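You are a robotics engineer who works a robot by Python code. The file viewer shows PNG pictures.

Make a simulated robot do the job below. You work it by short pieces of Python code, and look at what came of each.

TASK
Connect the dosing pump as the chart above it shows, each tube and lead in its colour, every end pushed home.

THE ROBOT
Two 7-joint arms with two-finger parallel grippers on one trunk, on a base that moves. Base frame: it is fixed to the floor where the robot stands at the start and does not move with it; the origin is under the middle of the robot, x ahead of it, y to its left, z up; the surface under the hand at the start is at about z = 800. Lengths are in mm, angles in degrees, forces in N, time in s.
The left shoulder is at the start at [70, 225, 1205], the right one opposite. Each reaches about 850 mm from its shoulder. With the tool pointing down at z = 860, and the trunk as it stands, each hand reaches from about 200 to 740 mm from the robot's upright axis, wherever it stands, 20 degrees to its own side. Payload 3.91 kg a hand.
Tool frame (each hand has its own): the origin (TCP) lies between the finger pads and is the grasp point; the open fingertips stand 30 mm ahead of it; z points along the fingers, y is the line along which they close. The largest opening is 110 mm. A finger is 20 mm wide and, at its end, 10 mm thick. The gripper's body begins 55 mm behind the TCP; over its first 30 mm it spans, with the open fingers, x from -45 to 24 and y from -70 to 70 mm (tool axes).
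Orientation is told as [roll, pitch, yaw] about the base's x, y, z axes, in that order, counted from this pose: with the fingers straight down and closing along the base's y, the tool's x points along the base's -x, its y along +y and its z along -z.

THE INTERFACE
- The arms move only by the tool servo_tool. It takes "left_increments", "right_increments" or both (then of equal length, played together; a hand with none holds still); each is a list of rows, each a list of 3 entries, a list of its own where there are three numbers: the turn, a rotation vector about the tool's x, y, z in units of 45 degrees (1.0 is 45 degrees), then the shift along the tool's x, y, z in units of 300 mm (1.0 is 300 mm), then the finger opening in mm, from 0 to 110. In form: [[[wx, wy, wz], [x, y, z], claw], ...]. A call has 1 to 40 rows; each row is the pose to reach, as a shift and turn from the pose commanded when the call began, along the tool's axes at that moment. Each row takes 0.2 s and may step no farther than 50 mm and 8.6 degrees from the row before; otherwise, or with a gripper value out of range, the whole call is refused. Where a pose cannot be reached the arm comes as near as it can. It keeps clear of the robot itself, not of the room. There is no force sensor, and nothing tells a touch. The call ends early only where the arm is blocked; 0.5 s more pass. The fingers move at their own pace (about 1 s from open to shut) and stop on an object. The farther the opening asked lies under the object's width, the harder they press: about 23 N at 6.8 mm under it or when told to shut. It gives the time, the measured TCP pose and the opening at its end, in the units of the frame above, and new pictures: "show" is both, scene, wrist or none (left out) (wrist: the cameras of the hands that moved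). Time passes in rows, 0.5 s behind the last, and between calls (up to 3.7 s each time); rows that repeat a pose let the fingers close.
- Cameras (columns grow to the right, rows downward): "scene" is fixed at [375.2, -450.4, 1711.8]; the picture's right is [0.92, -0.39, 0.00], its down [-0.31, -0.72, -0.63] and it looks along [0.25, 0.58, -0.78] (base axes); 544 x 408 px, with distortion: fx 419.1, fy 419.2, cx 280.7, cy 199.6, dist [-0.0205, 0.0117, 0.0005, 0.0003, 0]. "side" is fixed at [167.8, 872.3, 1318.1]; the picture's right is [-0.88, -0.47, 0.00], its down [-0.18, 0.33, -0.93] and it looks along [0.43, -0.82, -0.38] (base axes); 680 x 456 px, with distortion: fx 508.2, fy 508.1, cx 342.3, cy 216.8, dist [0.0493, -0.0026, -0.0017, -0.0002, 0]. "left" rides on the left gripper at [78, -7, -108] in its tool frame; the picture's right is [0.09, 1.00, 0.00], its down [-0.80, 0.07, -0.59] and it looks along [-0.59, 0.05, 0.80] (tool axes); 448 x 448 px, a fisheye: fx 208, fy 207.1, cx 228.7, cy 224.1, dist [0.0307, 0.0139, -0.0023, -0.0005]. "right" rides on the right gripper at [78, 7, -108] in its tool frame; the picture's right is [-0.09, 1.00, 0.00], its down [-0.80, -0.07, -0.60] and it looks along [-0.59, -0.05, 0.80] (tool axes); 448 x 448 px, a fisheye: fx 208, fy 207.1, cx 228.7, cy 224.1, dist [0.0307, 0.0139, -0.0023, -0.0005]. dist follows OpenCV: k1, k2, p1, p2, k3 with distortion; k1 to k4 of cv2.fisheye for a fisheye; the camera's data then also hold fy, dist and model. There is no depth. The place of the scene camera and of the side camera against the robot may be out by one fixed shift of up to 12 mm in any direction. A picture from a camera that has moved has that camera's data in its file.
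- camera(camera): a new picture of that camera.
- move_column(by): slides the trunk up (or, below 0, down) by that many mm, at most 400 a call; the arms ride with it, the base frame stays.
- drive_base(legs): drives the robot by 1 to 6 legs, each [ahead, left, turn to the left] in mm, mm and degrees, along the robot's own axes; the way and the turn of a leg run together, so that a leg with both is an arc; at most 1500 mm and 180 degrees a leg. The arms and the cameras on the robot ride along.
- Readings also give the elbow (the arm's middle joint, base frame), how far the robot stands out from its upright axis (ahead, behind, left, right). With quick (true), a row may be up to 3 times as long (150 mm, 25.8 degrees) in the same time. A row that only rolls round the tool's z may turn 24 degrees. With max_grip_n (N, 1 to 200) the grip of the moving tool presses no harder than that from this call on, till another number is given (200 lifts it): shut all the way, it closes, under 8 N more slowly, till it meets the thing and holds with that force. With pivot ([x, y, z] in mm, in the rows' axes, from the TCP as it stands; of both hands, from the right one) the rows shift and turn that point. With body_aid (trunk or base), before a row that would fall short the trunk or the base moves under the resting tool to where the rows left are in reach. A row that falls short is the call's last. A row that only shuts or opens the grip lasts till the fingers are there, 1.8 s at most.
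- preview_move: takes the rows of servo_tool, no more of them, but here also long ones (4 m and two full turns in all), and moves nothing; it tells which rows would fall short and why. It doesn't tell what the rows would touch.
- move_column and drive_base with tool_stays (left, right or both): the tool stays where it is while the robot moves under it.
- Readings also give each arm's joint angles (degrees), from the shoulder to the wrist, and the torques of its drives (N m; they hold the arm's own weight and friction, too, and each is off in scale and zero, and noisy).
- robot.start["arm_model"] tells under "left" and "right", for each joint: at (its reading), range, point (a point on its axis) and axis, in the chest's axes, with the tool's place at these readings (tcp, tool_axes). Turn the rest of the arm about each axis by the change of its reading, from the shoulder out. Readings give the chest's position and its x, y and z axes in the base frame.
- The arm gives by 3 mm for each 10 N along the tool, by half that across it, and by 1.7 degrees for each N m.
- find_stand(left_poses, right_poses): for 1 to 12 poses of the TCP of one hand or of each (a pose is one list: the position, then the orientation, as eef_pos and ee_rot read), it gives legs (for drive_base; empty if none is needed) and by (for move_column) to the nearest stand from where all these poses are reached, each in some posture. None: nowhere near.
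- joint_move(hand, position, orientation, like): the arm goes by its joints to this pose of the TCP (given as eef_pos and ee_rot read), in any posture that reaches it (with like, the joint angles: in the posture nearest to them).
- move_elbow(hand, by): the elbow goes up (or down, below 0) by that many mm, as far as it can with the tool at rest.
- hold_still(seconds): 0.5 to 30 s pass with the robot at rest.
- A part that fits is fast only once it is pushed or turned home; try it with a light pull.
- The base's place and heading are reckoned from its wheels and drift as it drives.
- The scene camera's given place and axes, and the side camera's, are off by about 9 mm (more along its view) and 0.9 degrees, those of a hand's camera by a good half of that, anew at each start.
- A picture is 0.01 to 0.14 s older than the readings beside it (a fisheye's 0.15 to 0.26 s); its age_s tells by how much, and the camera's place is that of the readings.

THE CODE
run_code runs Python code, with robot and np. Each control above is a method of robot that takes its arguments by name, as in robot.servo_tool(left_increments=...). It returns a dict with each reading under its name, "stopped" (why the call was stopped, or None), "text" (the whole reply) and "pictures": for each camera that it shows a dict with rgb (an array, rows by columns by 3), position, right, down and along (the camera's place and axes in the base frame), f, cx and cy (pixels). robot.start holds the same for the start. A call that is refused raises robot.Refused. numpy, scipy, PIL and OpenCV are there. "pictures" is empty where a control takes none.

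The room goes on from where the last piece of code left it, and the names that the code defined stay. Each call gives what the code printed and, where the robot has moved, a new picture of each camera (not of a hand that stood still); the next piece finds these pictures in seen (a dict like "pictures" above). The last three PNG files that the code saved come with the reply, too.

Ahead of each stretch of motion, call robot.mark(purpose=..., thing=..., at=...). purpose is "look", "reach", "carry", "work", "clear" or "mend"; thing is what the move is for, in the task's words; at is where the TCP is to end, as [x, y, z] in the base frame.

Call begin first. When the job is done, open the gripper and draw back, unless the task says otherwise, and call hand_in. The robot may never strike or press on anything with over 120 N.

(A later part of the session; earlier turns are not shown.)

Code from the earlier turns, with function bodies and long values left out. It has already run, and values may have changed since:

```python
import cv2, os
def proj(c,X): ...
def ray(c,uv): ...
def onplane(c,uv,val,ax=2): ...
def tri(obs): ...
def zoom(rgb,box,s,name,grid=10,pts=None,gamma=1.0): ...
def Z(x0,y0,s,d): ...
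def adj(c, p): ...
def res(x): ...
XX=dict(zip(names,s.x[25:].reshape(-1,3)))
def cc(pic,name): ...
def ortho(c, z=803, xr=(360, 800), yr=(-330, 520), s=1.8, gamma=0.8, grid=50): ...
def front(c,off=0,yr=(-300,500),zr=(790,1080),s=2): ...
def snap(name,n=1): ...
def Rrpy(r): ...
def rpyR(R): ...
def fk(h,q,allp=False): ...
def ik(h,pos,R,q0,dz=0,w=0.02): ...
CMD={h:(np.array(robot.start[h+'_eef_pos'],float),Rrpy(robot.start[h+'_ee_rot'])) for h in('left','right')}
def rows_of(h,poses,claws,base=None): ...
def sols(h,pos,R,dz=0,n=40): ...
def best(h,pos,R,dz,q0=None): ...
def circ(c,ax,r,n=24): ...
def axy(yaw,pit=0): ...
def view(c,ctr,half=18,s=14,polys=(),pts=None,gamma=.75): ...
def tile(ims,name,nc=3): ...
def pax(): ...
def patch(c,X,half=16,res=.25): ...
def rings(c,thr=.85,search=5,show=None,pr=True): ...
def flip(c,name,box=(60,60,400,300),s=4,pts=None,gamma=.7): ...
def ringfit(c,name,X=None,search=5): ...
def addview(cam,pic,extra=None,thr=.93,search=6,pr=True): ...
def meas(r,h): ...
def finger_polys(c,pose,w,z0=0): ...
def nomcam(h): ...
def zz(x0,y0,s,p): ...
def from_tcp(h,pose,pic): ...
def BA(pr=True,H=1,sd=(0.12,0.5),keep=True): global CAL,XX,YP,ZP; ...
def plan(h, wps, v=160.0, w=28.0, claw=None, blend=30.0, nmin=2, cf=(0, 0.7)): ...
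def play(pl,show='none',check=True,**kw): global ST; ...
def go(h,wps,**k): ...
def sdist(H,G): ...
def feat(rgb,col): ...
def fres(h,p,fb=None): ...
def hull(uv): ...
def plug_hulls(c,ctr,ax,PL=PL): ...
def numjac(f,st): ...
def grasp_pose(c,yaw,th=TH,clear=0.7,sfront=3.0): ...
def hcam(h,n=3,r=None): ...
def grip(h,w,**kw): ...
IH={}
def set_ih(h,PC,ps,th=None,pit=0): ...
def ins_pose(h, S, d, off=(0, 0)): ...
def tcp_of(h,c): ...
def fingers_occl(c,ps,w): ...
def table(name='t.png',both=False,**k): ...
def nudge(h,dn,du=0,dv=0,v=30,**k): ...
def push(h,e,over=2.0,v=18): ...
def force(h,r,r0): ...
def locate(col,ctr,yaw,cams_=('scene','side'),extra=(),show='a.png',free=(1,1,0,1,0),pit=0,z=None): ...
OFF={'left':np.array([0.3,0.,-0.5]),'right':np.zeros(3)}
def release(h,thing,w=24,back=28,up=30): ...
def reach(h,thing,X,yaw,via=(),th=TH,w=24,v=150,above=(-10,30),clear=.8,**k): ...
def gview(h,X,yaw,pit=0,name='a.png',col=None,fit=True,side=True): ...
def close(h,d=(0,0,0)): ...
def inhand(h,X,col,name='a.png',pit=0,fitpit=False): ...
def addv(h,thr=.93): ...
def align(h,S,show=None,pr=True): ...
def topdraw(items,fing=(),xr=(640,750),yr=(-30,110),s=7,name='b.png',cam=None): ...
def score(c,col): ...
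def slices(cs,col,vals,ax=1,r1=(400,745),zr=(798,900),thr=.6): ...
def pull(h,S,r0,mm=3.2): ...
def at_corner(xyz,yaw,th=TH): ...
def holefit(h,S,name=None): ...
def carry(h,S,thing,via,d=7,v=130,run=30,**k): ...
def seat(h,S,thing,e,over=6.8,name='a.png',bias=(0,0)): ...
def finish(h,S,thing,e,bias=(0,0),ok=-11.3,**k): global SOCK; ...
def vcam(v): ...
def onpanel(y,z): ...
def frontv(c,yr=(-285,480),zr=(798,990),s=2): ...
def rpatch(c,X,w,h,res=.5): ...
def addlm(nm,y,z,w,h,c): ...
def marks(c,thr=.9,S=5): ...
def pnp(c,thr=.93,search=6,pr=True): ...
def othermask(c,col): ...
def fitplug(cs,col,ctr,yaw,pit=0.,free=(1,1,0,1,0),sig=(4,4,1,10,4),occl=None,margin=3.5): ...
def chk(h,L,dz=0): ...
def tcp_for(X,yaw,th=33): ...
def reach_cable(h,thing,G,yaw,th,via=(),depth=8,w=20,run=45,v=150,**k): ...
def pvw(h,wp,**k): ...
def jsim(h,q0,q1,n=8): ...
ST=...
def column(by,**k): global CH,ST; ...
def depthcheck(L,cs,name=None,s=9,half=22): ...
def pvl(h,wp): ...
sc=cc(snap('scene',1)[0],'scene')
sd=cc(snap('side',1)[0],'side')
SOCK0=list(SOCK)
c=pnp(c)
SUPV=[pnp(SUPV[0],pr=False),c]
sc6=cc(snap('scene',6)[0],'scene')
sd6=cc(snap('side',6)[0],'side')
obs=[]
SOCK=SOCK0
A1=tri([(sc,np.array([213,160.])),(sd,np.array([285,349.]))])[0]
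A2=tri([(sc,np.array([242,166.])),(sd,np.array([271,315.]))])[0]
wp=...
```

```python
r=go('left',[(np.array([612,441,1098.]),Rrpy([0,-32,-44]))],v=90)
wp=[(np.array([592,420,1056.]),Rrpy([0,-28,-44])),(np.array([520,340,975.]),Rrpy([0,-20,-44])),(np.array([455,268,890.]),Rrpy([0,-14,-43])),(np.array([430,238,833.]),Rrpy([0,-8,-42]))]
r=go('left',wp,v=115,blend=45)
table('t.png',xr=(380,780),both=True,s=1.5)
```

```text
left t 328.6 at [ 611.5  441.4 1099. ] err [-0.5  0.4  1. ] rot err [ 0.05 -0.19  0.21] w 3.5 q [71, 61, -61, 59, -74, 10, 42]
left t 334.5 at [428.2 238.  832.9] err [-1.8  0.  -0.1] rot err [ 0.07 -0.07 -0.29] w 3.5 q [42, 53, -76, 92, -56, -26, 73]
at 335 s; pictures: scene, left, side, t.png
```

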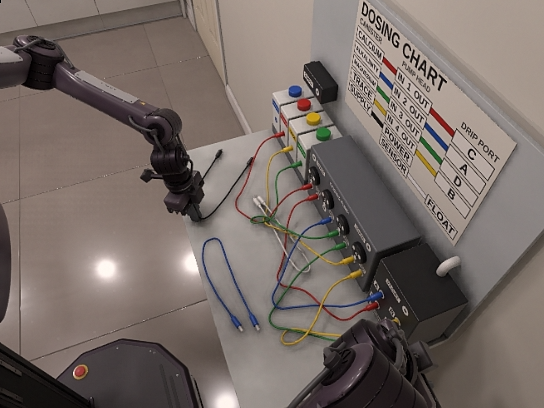

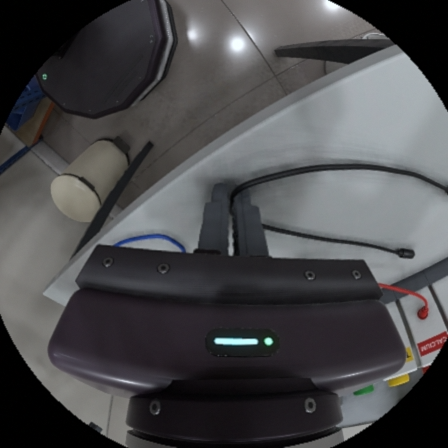

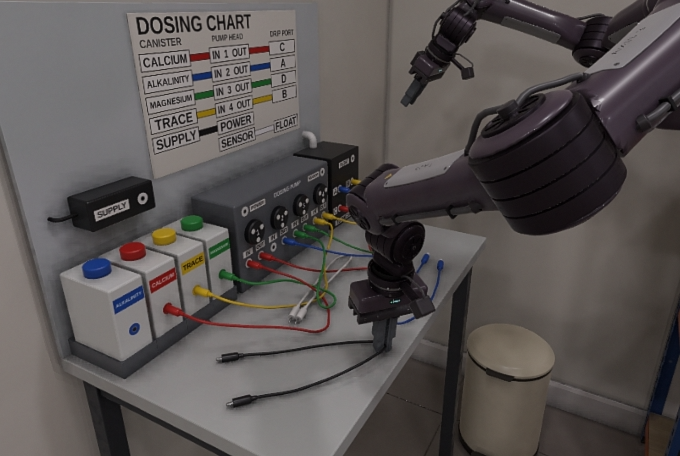

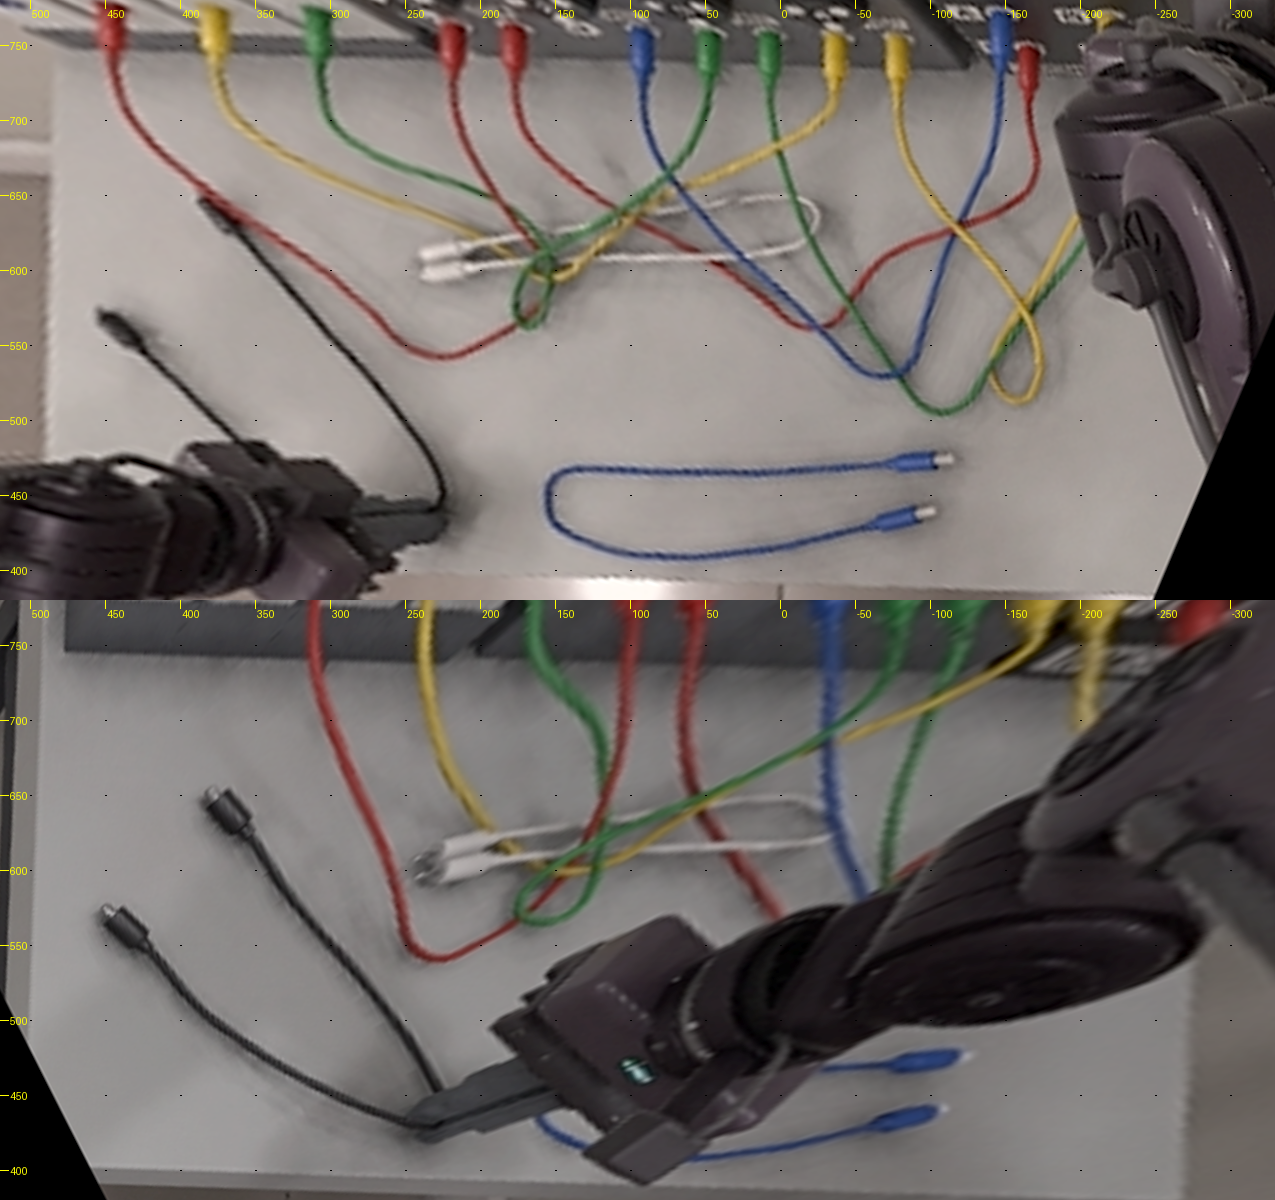

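```python
p,R=CMD['left']
robot.mark(purpose='clear',thing='black lead, laid in the free corner',at=[float(a) for a in p+[0,0,60]])
r=grip('left',16)
XK1,yK1,_=locate('K',(560,438),43,show='a.png'); XK2,yK2,_=locate('K',(636,372),44,show='b.png')
```

```text
left t 335.3 at [428.4 238.1 833.3] err [-1.6  0.1  0.3] rot err [ 0.14  0.01 -0.29] w 15.8 q [42, 53, -75, 92, -56, -26, 73]
plug [557.69 441.84 805.41] yaw 41.8 pitch 0.0 err 1.62
plug [634.   374.17 805.41] yaw 38.6 pitch 0.0 err 1.36
at 335 s; pictures: scene, left, side, a.png, b.png
```

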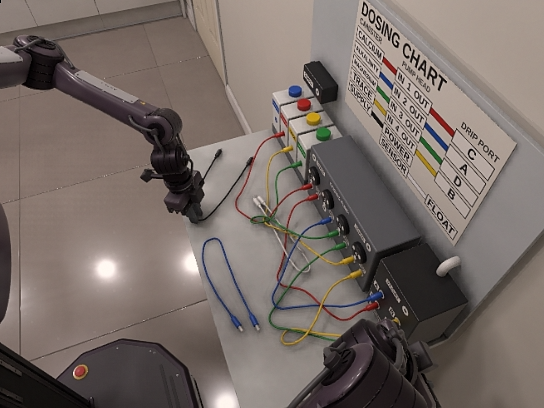

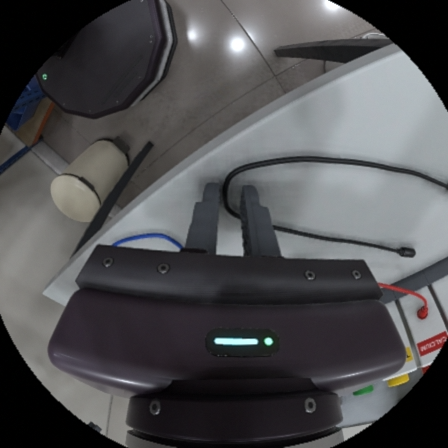

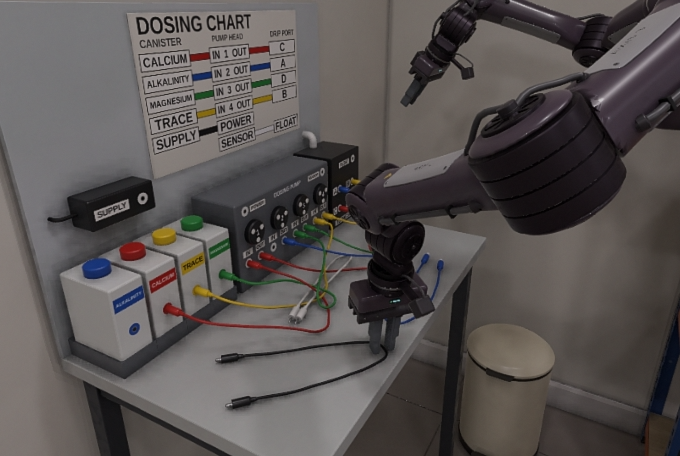

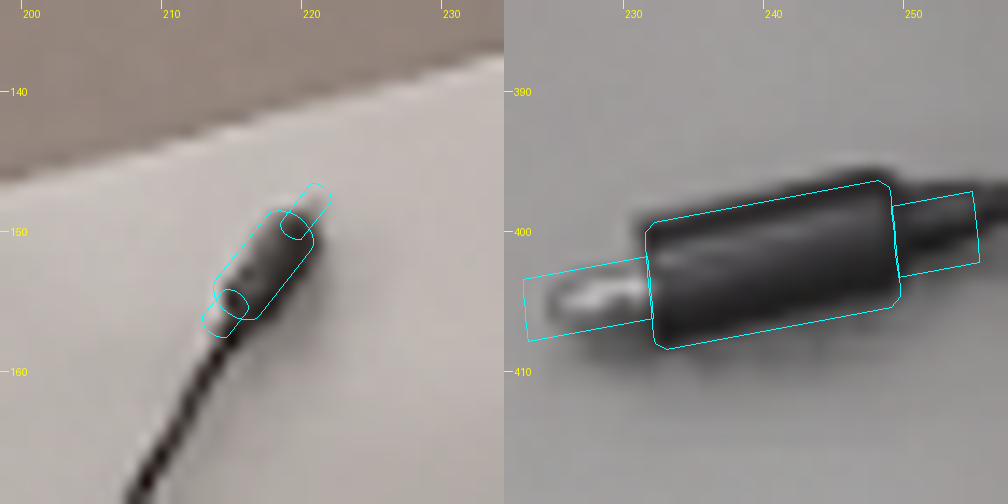

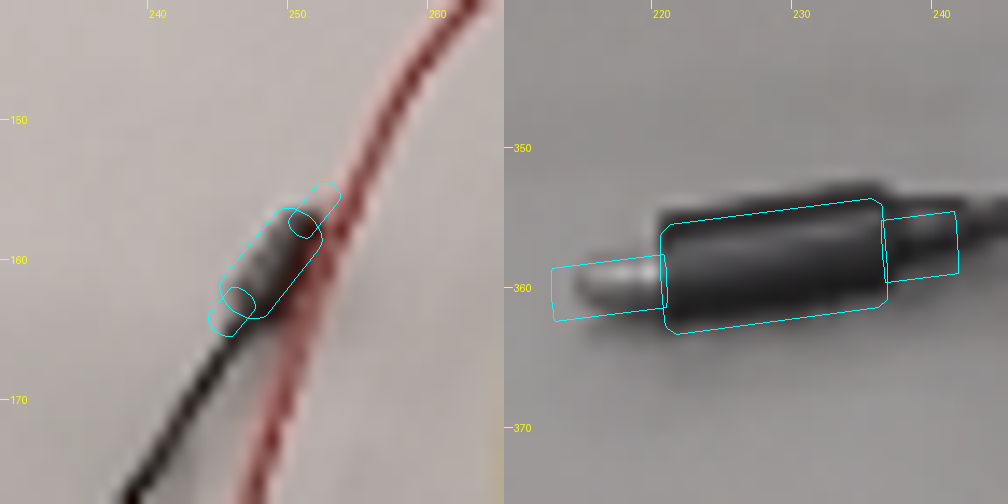

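```python
_feat0=feat
def feat(rgb,col):
    if col=='K':
        S=rgb.astype(float).sum(-1); return -np.clip(S,175,290)/400
    return _feat0(rgb,col)
XK1,yK1,_=locate('K',(558.5,441),42,show='b.png'); XK2,yK2,_=locate('K',(635,373),39,cams_=('side',),show=None)
p,R=CMD['left']; OFF['left']=np.array([.3,0,-.6])
r=reach('left','black lead, end for POWER',XK1,yK1,via=[(p+[0,0,50],R),(np.array([500,370,890.]),Rrpy([0,-27,20]))],w=26,v=170)
X2,y2,pv=gview('left',XK1,yK1,col='K')
sd=cc(snap('side',3)[0],'side'); sc=cc(snap('scene',3)[0],'scene')
tile([view(sd,XK1,half=22,s=16,polys=finger_polys(sd,pv,27)+plug_hulls(sd,X2,axy(y2))),view(sc,XK1,half=22,s=16,polys=finger_polys(sc,pv,27)+plug_hulls(sc,X2,axy(y2)))],'t.png',2)
```

```text
plug [557.75 441.91 805.41] yaw 42.6 pitch 0.0 err 1.15
plug [634.26 374.   805.41] yaw 37.5 pitch 0.0 err 1.08
left t 340.7 at [545.5 431.1 831.2] err [-0.38 -0.15 -0.22] rot err [-0.13  0.02  0.01] w 25.6 q [36, 52, -66, 72, -30, -43, 123]
no landmarks
vis-cmd [-0.38 -0.15 -0.22] | tip over table 1.17 | plug centre ahead of tip 6.8, left -1.9, yaw diff 1.1 | moved [-0.14 -2.26  0.  ]
at 341 s; pictures: scene, left, side, b.png, a.png, t.png
```

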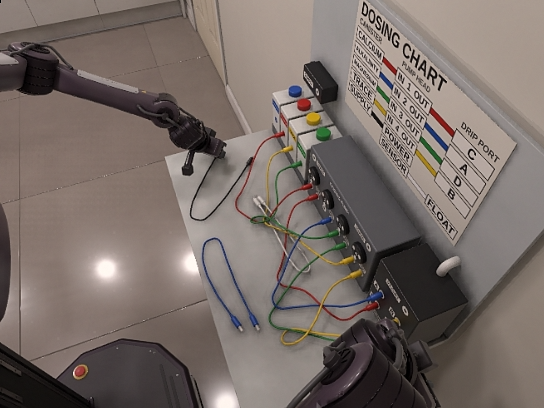

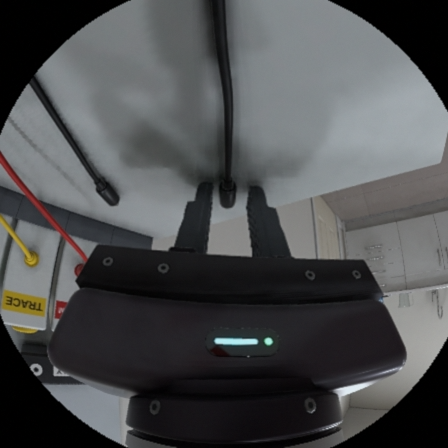

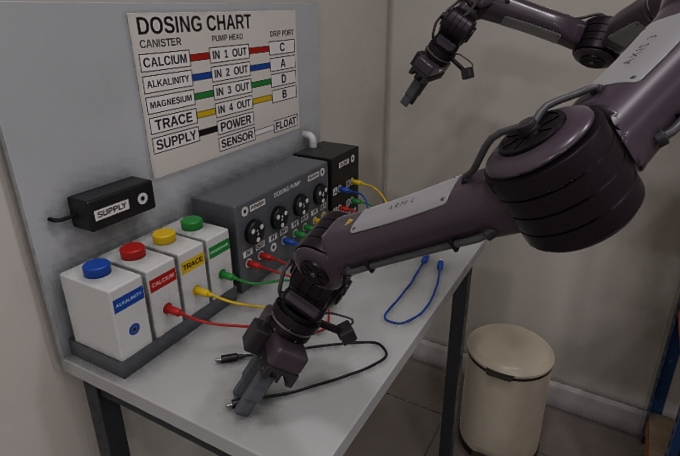

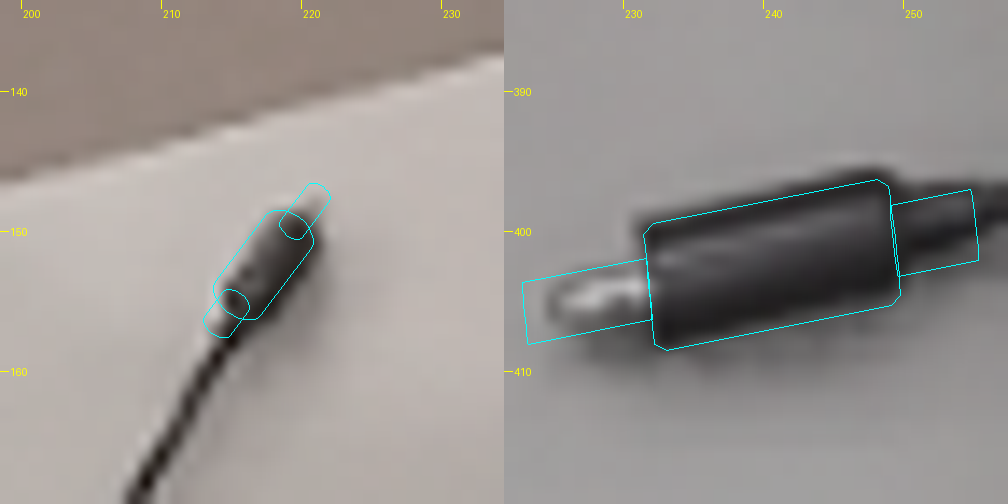

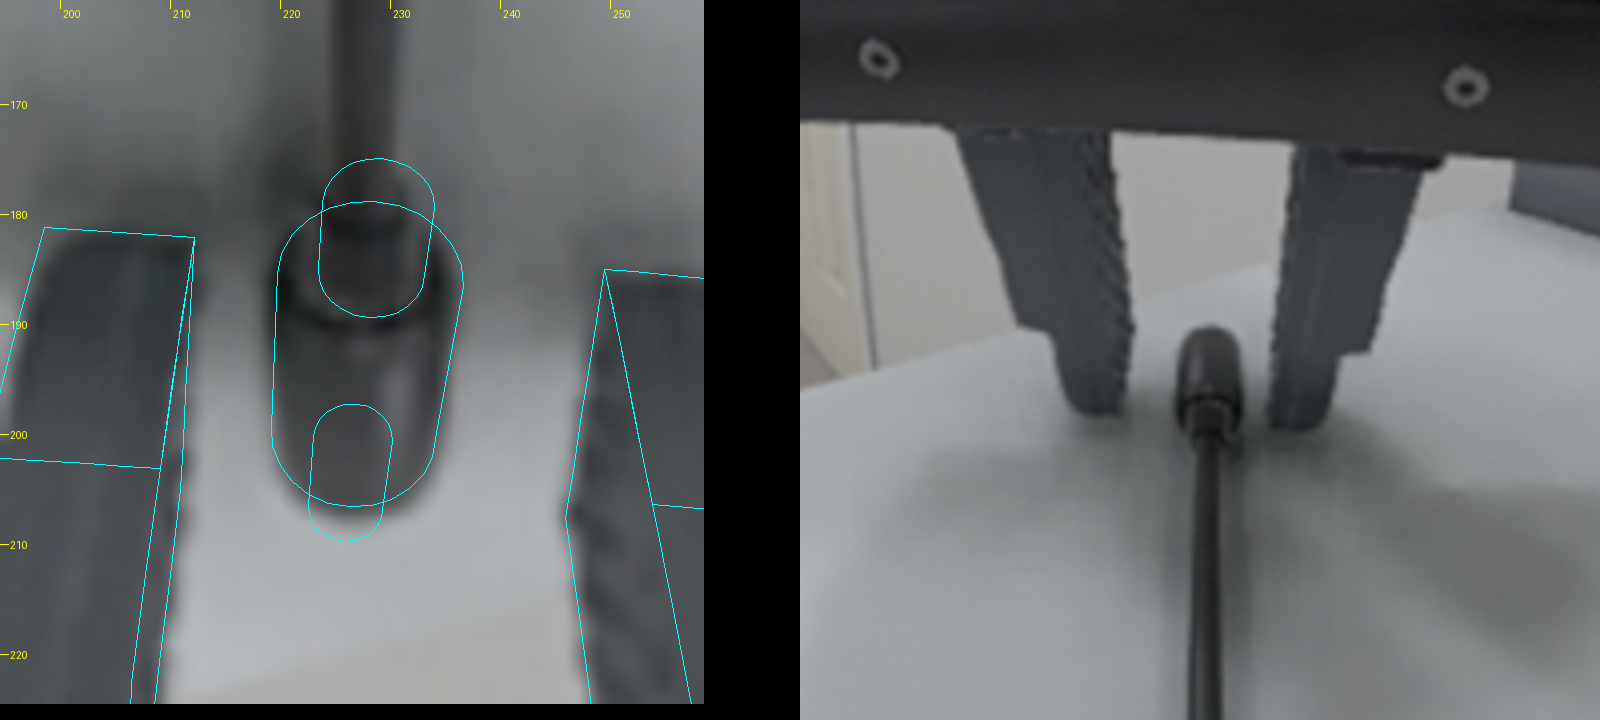

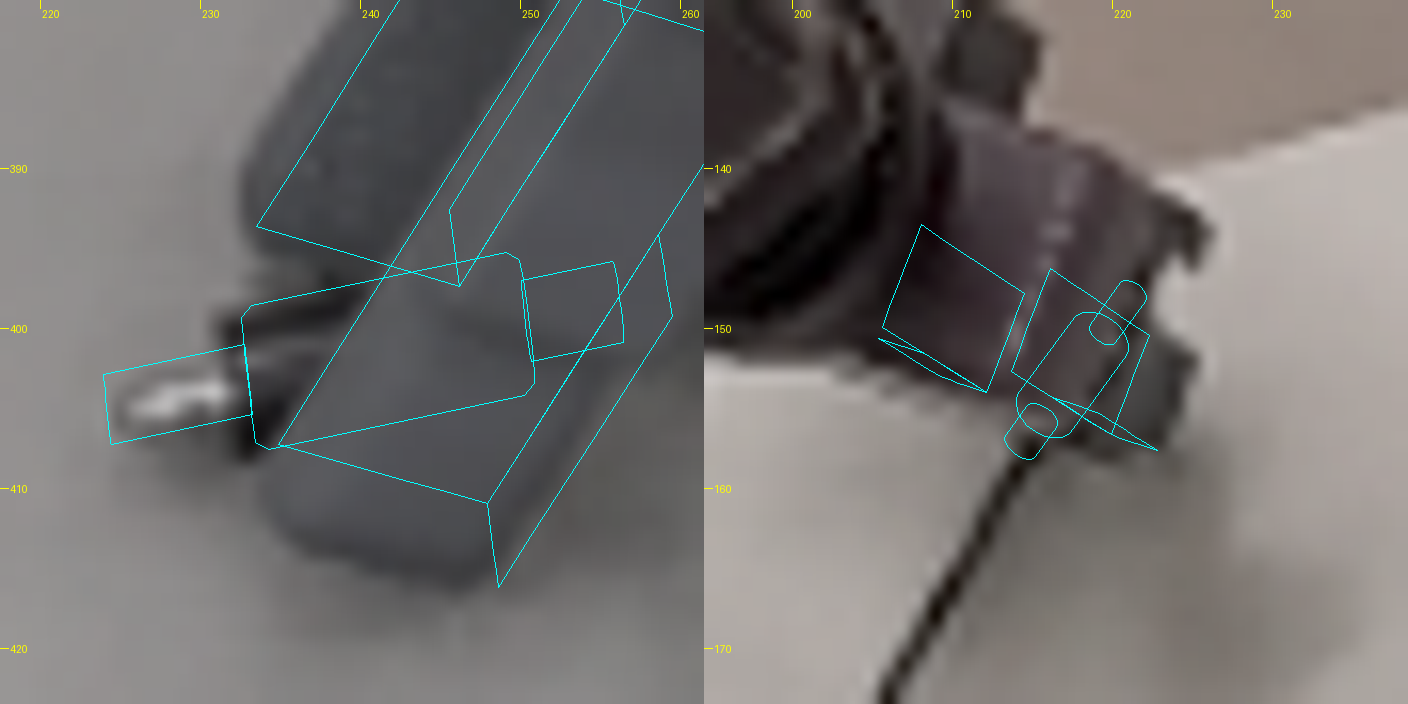

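```python
a=axy(y2); l=np.array([-a[1],a[0],0]); pv0=pv; p_0=CMD['left'][0].copy()
r=close('left',-l*1.6-a*.8+np.array([0,0,-.3]))
def inhand_geo(h,X,pv0,p_0,name='b.png'):
    # plug place in the hand from the open-hand view and the commanded shift
    pv=(pv0[0]+CMD[h][0]-p_0,pv0[1]); set_ih(h,X,pv)
    c,ps,pic=hcam(h); pw=tcp_of(h,c); ctr=pw[0]+pw[1]@IH[h][0]
    view(c,ctr,half=28,s=12,polys=plug_hulls(c,ctr,pw[1]@IH[h][1]),gamma=.5).save(name)
inhand_geo('left',X2+a*.5,pv0,p_0)
p=CMD['left'][0]
if 11<ST['left_width']<12.5:
    OFF['left']=np.array([.6,-.6,-.9])
    r=carry('left','POWER','black lead to POWER',[(p+[5,-15,95],Rrpy([0,-33,35])),(np.array([610,275,1005.]),Rrpy([0,-33,10]))],v=150,run=28,d=6)
    e=align('left','POWER','a.png'); ho=holefit('left','POWER')
```

```text
left t 341.7 at [546.6 430.6 830.6] err [ 0.19  1.05 -0.52] rot err [-0.13  0.02  0.01] w 11.5 q [36, 52, -65, 72, -30, -44, 123]
in hand [ 0.44  0.   30.07] 32.8999602012442
left t 346.6 at [693.2 178.  991.5] err [-1.21 -0.4   0.23] rot err [0.25 0.09 0.3 ] w 11.8 q [60, 30, -64, 67, -51, -38, 98]
tip: before panel 5.62 left -1.08 up 0.09 | yaw err 0.13 pitch -0.03 | vis-cmd [ 0.95 -1.88 -0.79]
hole offset left -0.28 up 0.10 r 3.88 rms 4.9 n 866
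at 347 s; pictures: scene, left, side, b.png, a.png
```

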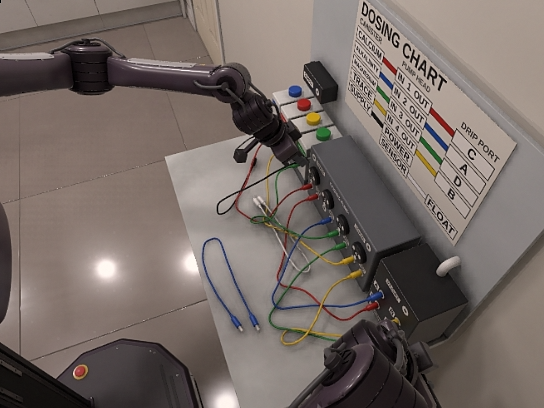

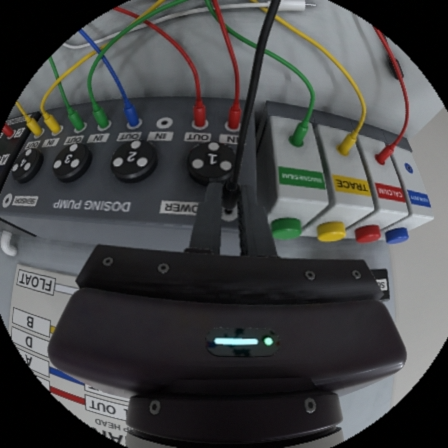

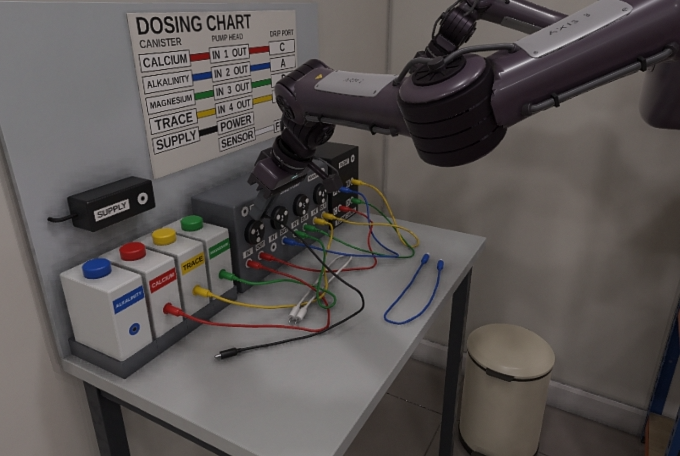

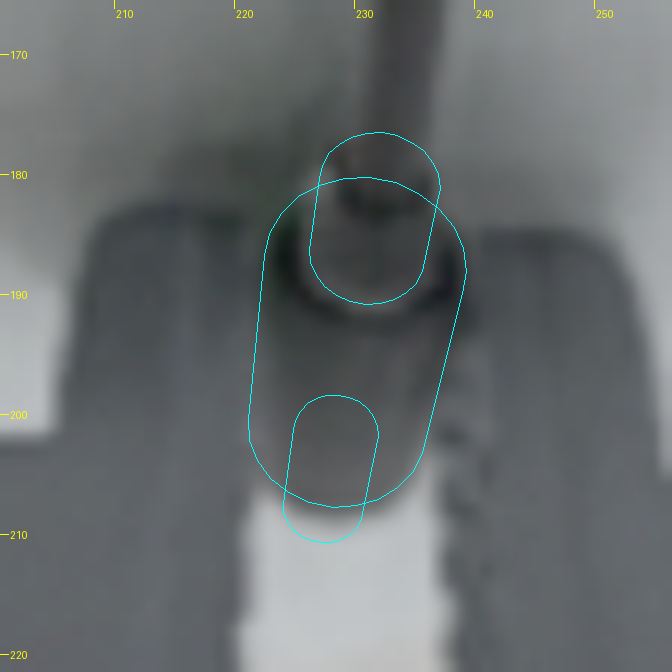

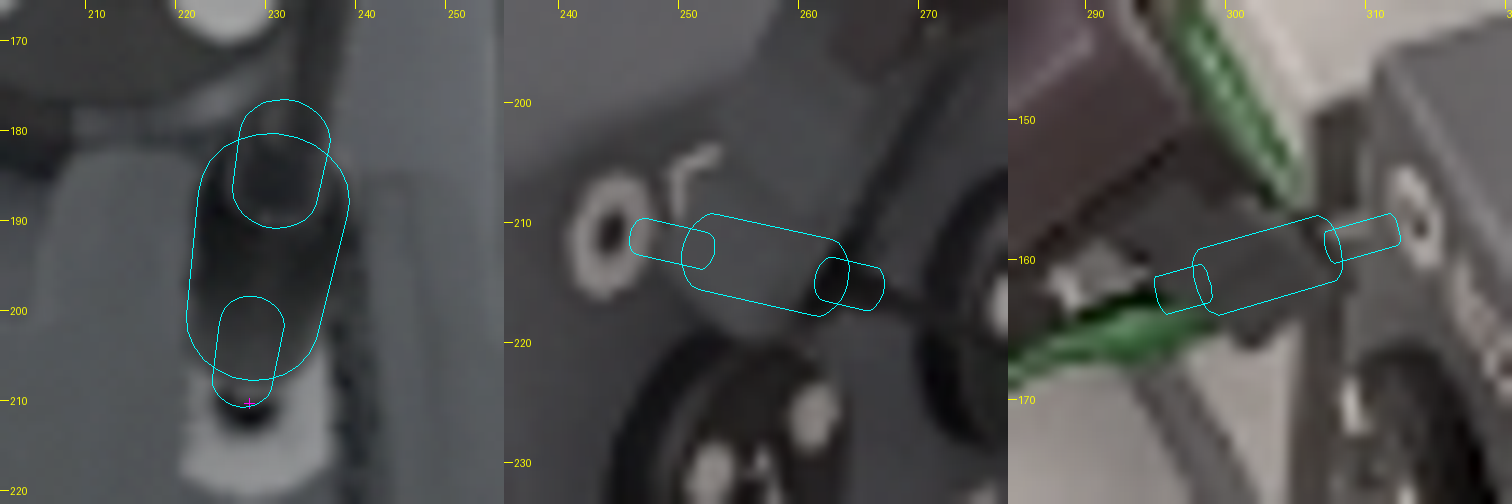

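```python
e1,r0=finish('left','POWER','black lead in POWER',e+np.array([0,0,.25]),bias=-ho,ok=-11)
print(e1)
table('t.png',xr=(380,780),both=True,s=1.5)
```

```text
left t 348.3 at [712.3 177.8 990.9] err [-6.54 -0.63 -0.13] rot err [ 0.27  0.59 -0.01] w 11.8 q [62, 26, -64, 58, -50, -36, 94]
tip: before panel -12.64 left 0.08 up -0.49 | yaw err -0.21 pitch -0.55 | vis-cmd [-4.94 -1.05 -0.76]
push force [14.35  0.08 -2.89]
left t 349.2 at [712.  177.8 990.6] err [ 2.27 -0.92 -0.43] rot err [-0.   -0.   -0.07] w 11.8 q [62, 28, -64, 61, -50, -36, 95]
tip: before panel -12.64 left 0.04 up -0.44 | yaw err -0.14 pitch -0.06 | vis-cmd [ 3.95 -1.38 -1.06]
pulled by 9.1, give 3.0, force [-1.95  1.54  2.  ] moved out 0.00
[-12.64   0.08  -0.49]
at 349 s; pictures: scene, left, side, a.png, t.png
```

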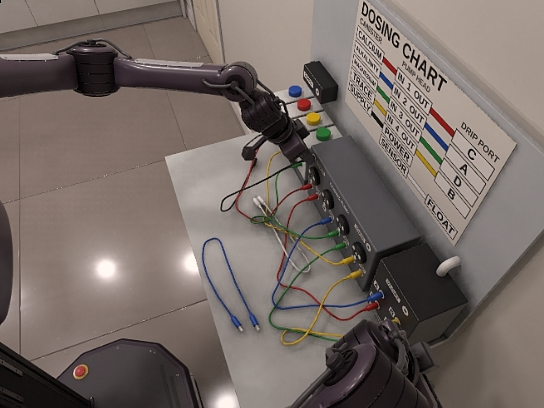

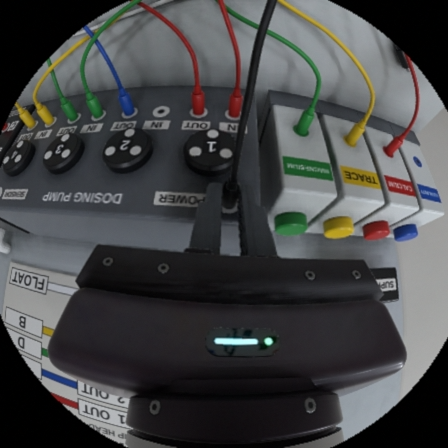

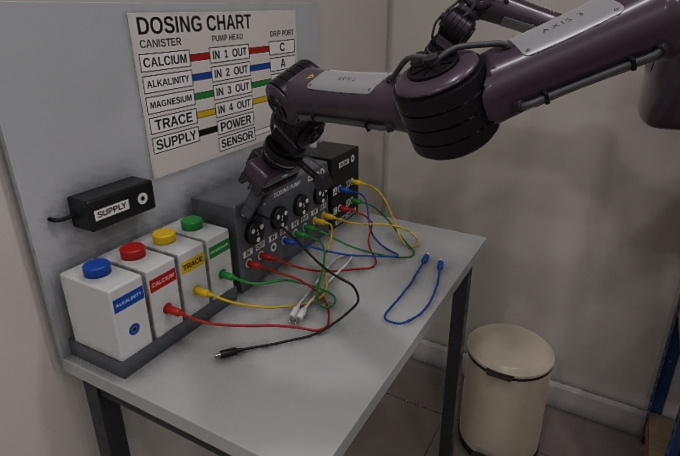

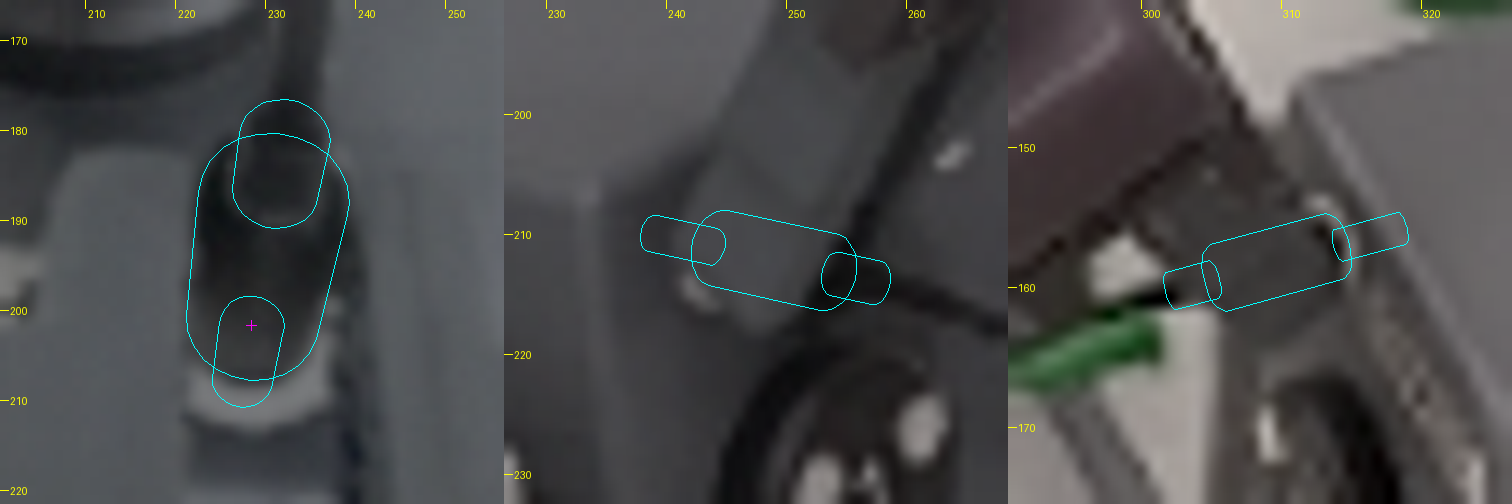

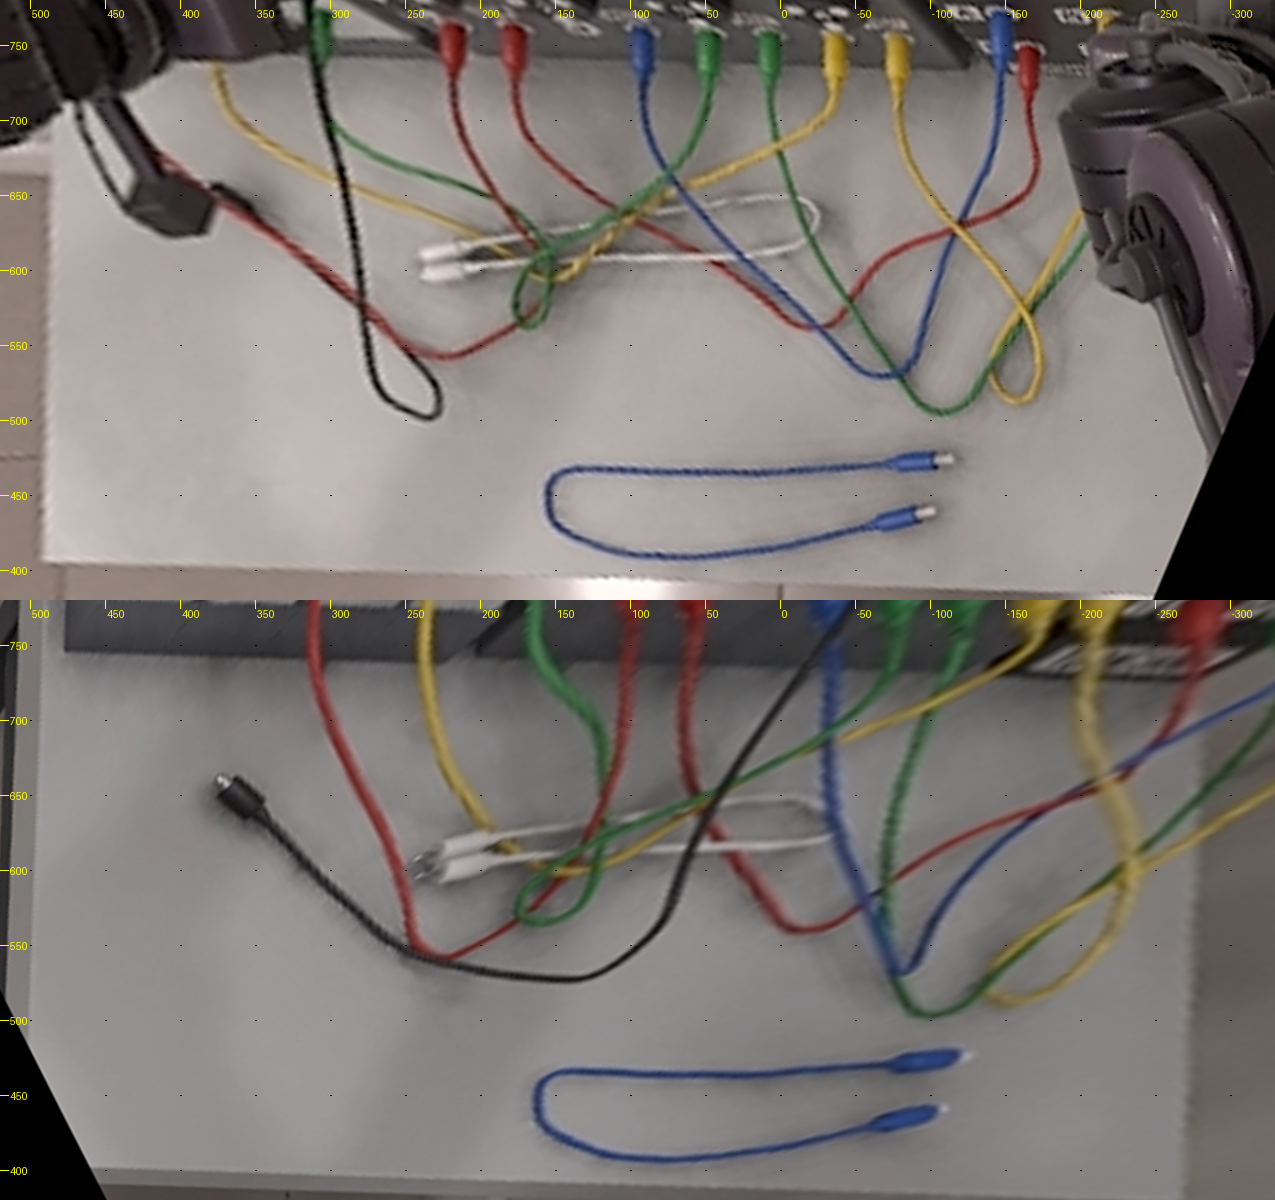

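```python
XK2,yK2,_=locate('K',(646,365),52,cams_=('side',),show='a.png')
c,ps,pic=hcam('left'); c=pnp(c,pr=False); sc=cc(snap('scene',4)[0],'scene'); sd=cc(snap('side',4)[0],'side')
o=slices([sc,sd],'R',[260,280,300,320,340,360,370],ax=1,r1=(540,720),zr=(798,880),thr=.7)
a=axy(yK2); l=np.array([-a[1],a[0],0])
for y_,v in o.items():
    for x_,z_ in v: d=np.array([x_,y_,z_])-XK2; print('red s %.0f t %.0f z %d'%(d@a,d@l,z_))
slices([sc,sd],'K',[500,510,520,540,560,580,600,640,680],ax=0,r1=(160,330),zr=(800,980),thr=.8)
view(c,XK2,half=28,s=12,polys=plug_hulls(c,XK2,a)).save('b.png')
```

```text
plug [643.44 364.71 805.41] yaw 48.9 pitch 0.0 err 1.34
R {260: [(564, 812)], 280: [(630, 810), (636, 811), (587, 822)], 300: [(607, 830)], 320: [(623, 837)], 340: [(638, 845)], 360: [(654, 855)], 370: [(666, 858)]}
red s -131 t -9 z 812
red s -73 t -46 z 810
red s -69 t -50 z 811
red s -101 t -13 z 822
red s -73 t -15 z 830
red s -47 t -14 z 837
red s -22 t -12 z 845
red s 3 t -11 z 855
red s 19 t -14 z 858
K {500: [(199, 842), (215, 843), (192, 847), (188, 855), (199, 874), (182, 905), (167, 924), (169, 925), (164, 932)], 510: [(207, 830), (238, 834), (181, 865), (202, 886), (162, 893), (188, 905), (172, 924), (174, 925), (167, 934)], 520: [(217, 819), (250, 826), (182, 873), (203, 889), (170, 893), (192, 903), (175, 923), (177, 924), (167, 935)], 540: [(242, 805), (221, 818), (264, 815), (160, 860), (192, 886), (202, 895), (199, 899), (172, 920), (179, 924), (181, 925), (162, 936)], 560: [(186, 801), (263, 801), (275, 805), (257, 810), (266, 817), (202, 905), (198, 917), (180, 924), (182, 925), (189, 928), (163, 967)], 580: [(287, 801), (268, 815), (270, 816), (275, 820), (247, 844), (237, 885), (207, 895), (222, 904), (224, 905), (226, 906), (194, 910), (213, 929)], 600: [(309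, 801), (272, 814), (293, 828), (225, 875), (227, 876), (221, 878), (222, 879), (223, 880), (207, 894), (209, 895), (211, 896)], 640: [(283, 809), (166, 834), (168, 835), (169, 836), (329, 838), (163, 839)], 680: [(295, 804)]}
at 349 s; pictures: a.png, b.png
```

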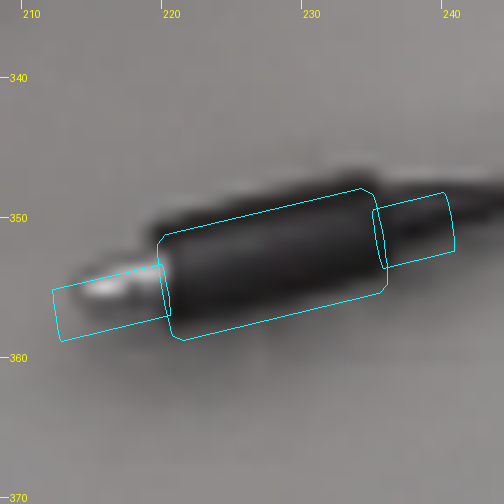

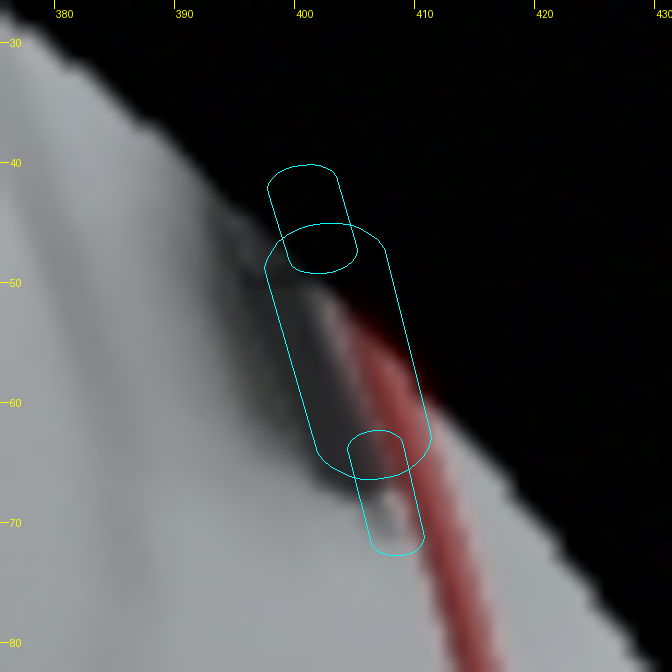

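```python
X=np.array([644.8,363.8,ZP]); yw=49.5; a=axy(yw); l=np.array([-a[1],a[0],0]); z=np.array([0,0,1.])
p1=release('left','black lead in POWER',back=28,up=30)
OFF['left']=np.array([.8,0,-.8]); gp,gR=grasp_pose(X,yw); gp=gp-OFF['left']
robot.mark(purpose='reach',thing='black lead, end for SUPPLY',at=[float(x) for x in gp])
r=go('left',[(p1,None),(np.array([635,330,985.]),Rrpy([0,-33,28])),(gp-a*10+l*24+z*70,gR),(gp-a*3+l*22+z*17,gR)],v=160,claw=19,blend=25)
c,ps,pic=hcam('left'); pv=tcp_of('left',c)
X2,y2,_,e_=fitplug([c],'K',X,yw,0,free=(1,1,0,1,0),sig=(3,3,1,8,4),occl=[fingers_occl(c,pv,19)]); print(X2,y2,e_)
tile([view(c,X2,half=32,s=11,polys=finger_polys(c,pv,21)+plug_hulls(c,X2,axy(y2)),gamma=.6),flip(c,None,(110,90,310,270),4)],'a.png',2)
```

```text
left t 350.3 at [710.3 177.  989.8] err [ 0.57 -1.72 -1.23] rot err [ 0.08 -0.   -0.01] w 23.7 q [62, 28, -64, 62, -50, -36, 95]
left t 354.6 at [615.1 364.2 849.5] err [-0.01  0.35  0.98] rot err [-0.04  0.26 -0.19] w 18.7 q [46, 36, -64, 58, -39, -52, 129]
[640.03 356.61 805.41] 53.084078085467695 2.070248301964415
at 355 s; pictures: scene, left, side, a.png
```

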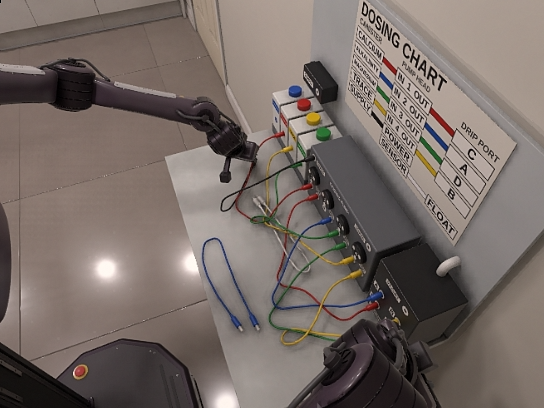

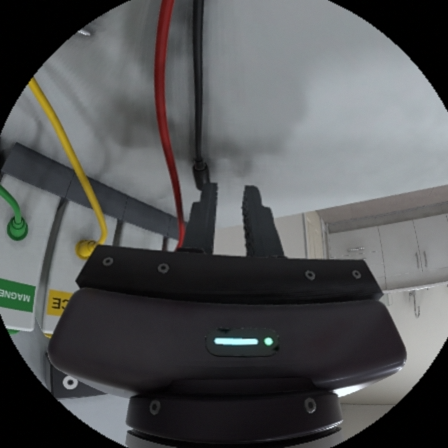

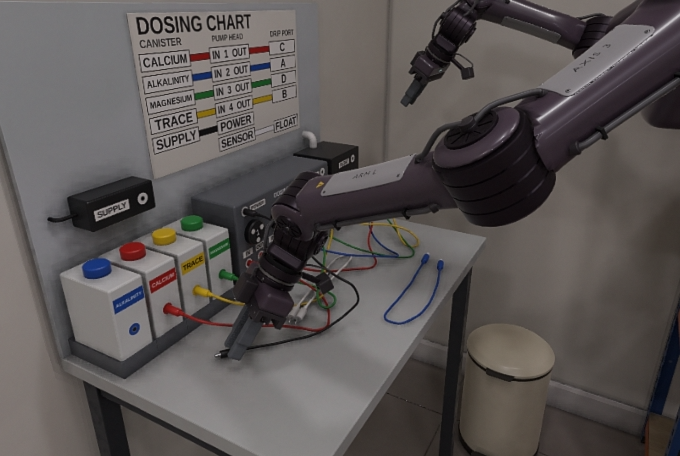

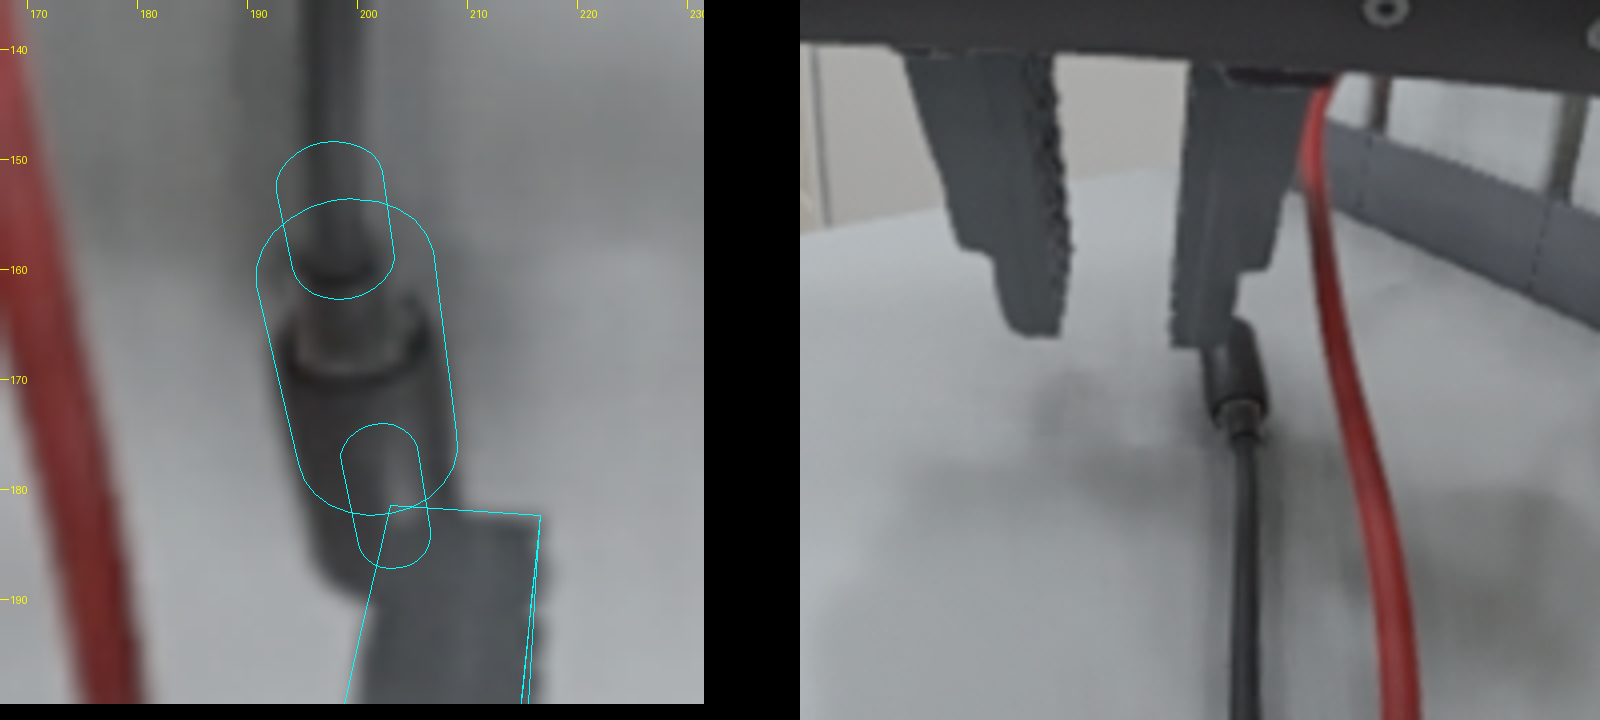

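```python
X=np.array([645,363.3,ZP]); yw=51.5; a=axy(yw); l=np.array([-a[1],a[0],0])
OFF['left']=np.array([.5,.3,-.5]); gp,gR=grasp_pose(X,yw); gp=gp-OFF['left']
r=go('left',[(gp-a*2+z*15,gR),(gp,gR)],v=45,blend=6,hold=1)
def kview(h,X,yw,name='a.png',w=None):
    c,ps,pic=hcam(h,4)
    try: c=pnp(c,pr=False)
    except Exception as ex: print(ex)
    pv=tcp_of(h,c); low=pv[0]+pv[1]@[10,0,30]; a=axy(rpyR(pv[1])[2]); d=X-low
    print('vis-cmd',pv[0]-CMD[h][0],'| tip over table %.2f | plug centre ahead of tip %.1f, left %.1f'%(low[2]-(ZP-6),d@a,d@[-a[1],a[0],0]))
    sd=cc(snap('side',3)[0],'side'); w=ST[h+'_width']+2
    tile([view(c,X,half=28,s=12,polys=finger_polys(c,pv,w)+plug_hulls(c,X,axy(yw)),gamma=.6),flip(c,None,(150,110,310,270),4),view(sd,X,half=21,s=16,polys=finger_polys(sd,pv,w)+plug_hulls(sd,X,axy(yw)))],name,3)
    return c,pv
c,pv=kview('left',X,yw)
```

```text
left t 356.1 at [634.8 351.  830.7] err [ 0.09  0.31 -0.52] rot err [ 0.1   0.13 -0.09] w 18.7 q [48, 28, -65, 46, -34, -50, 125]
vis-cmd [ 0.42 -0.03 -0.93] | tip over table 0.27 | plug centre ahead of tip 8.1, left 0.1
at 356 s; pictures: scene, left, side
```

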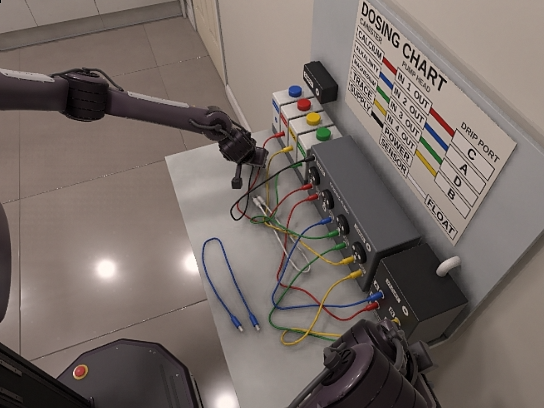

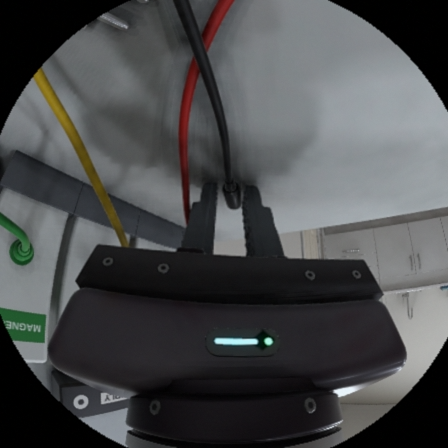

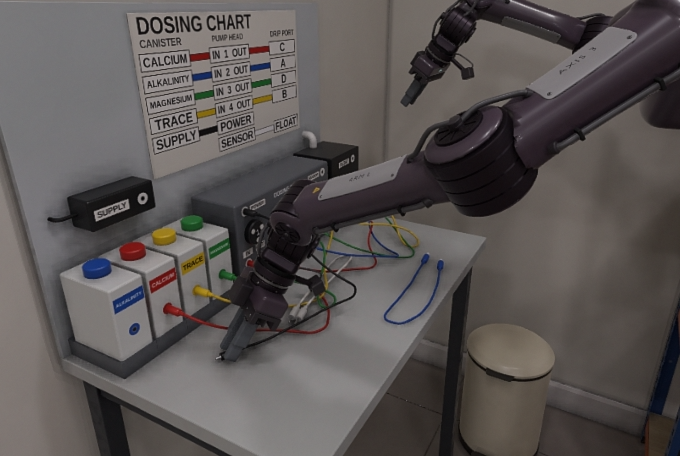

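View a.png

```text
The path a.png is not an absolute path, it should start with `/`. Maybe you meant /a.png?
```

```python
print(os.getcwd())
sd=cc(snap('side',3)[0],'side')
tile([view(c,X,half=28,s=11,polys=finger_polys(c,pv,21)+plug_hulls(c,X,axy(yw)),gamma=.5),view(sd,X,half=21,s=14,polys=finger_polys(sd,pv,21)+plug_hulls(sd,X,axy(yw)))],'b.png',2)
```

```text
/workdir/runs/start0
at 356 s; pictures: b.png
```

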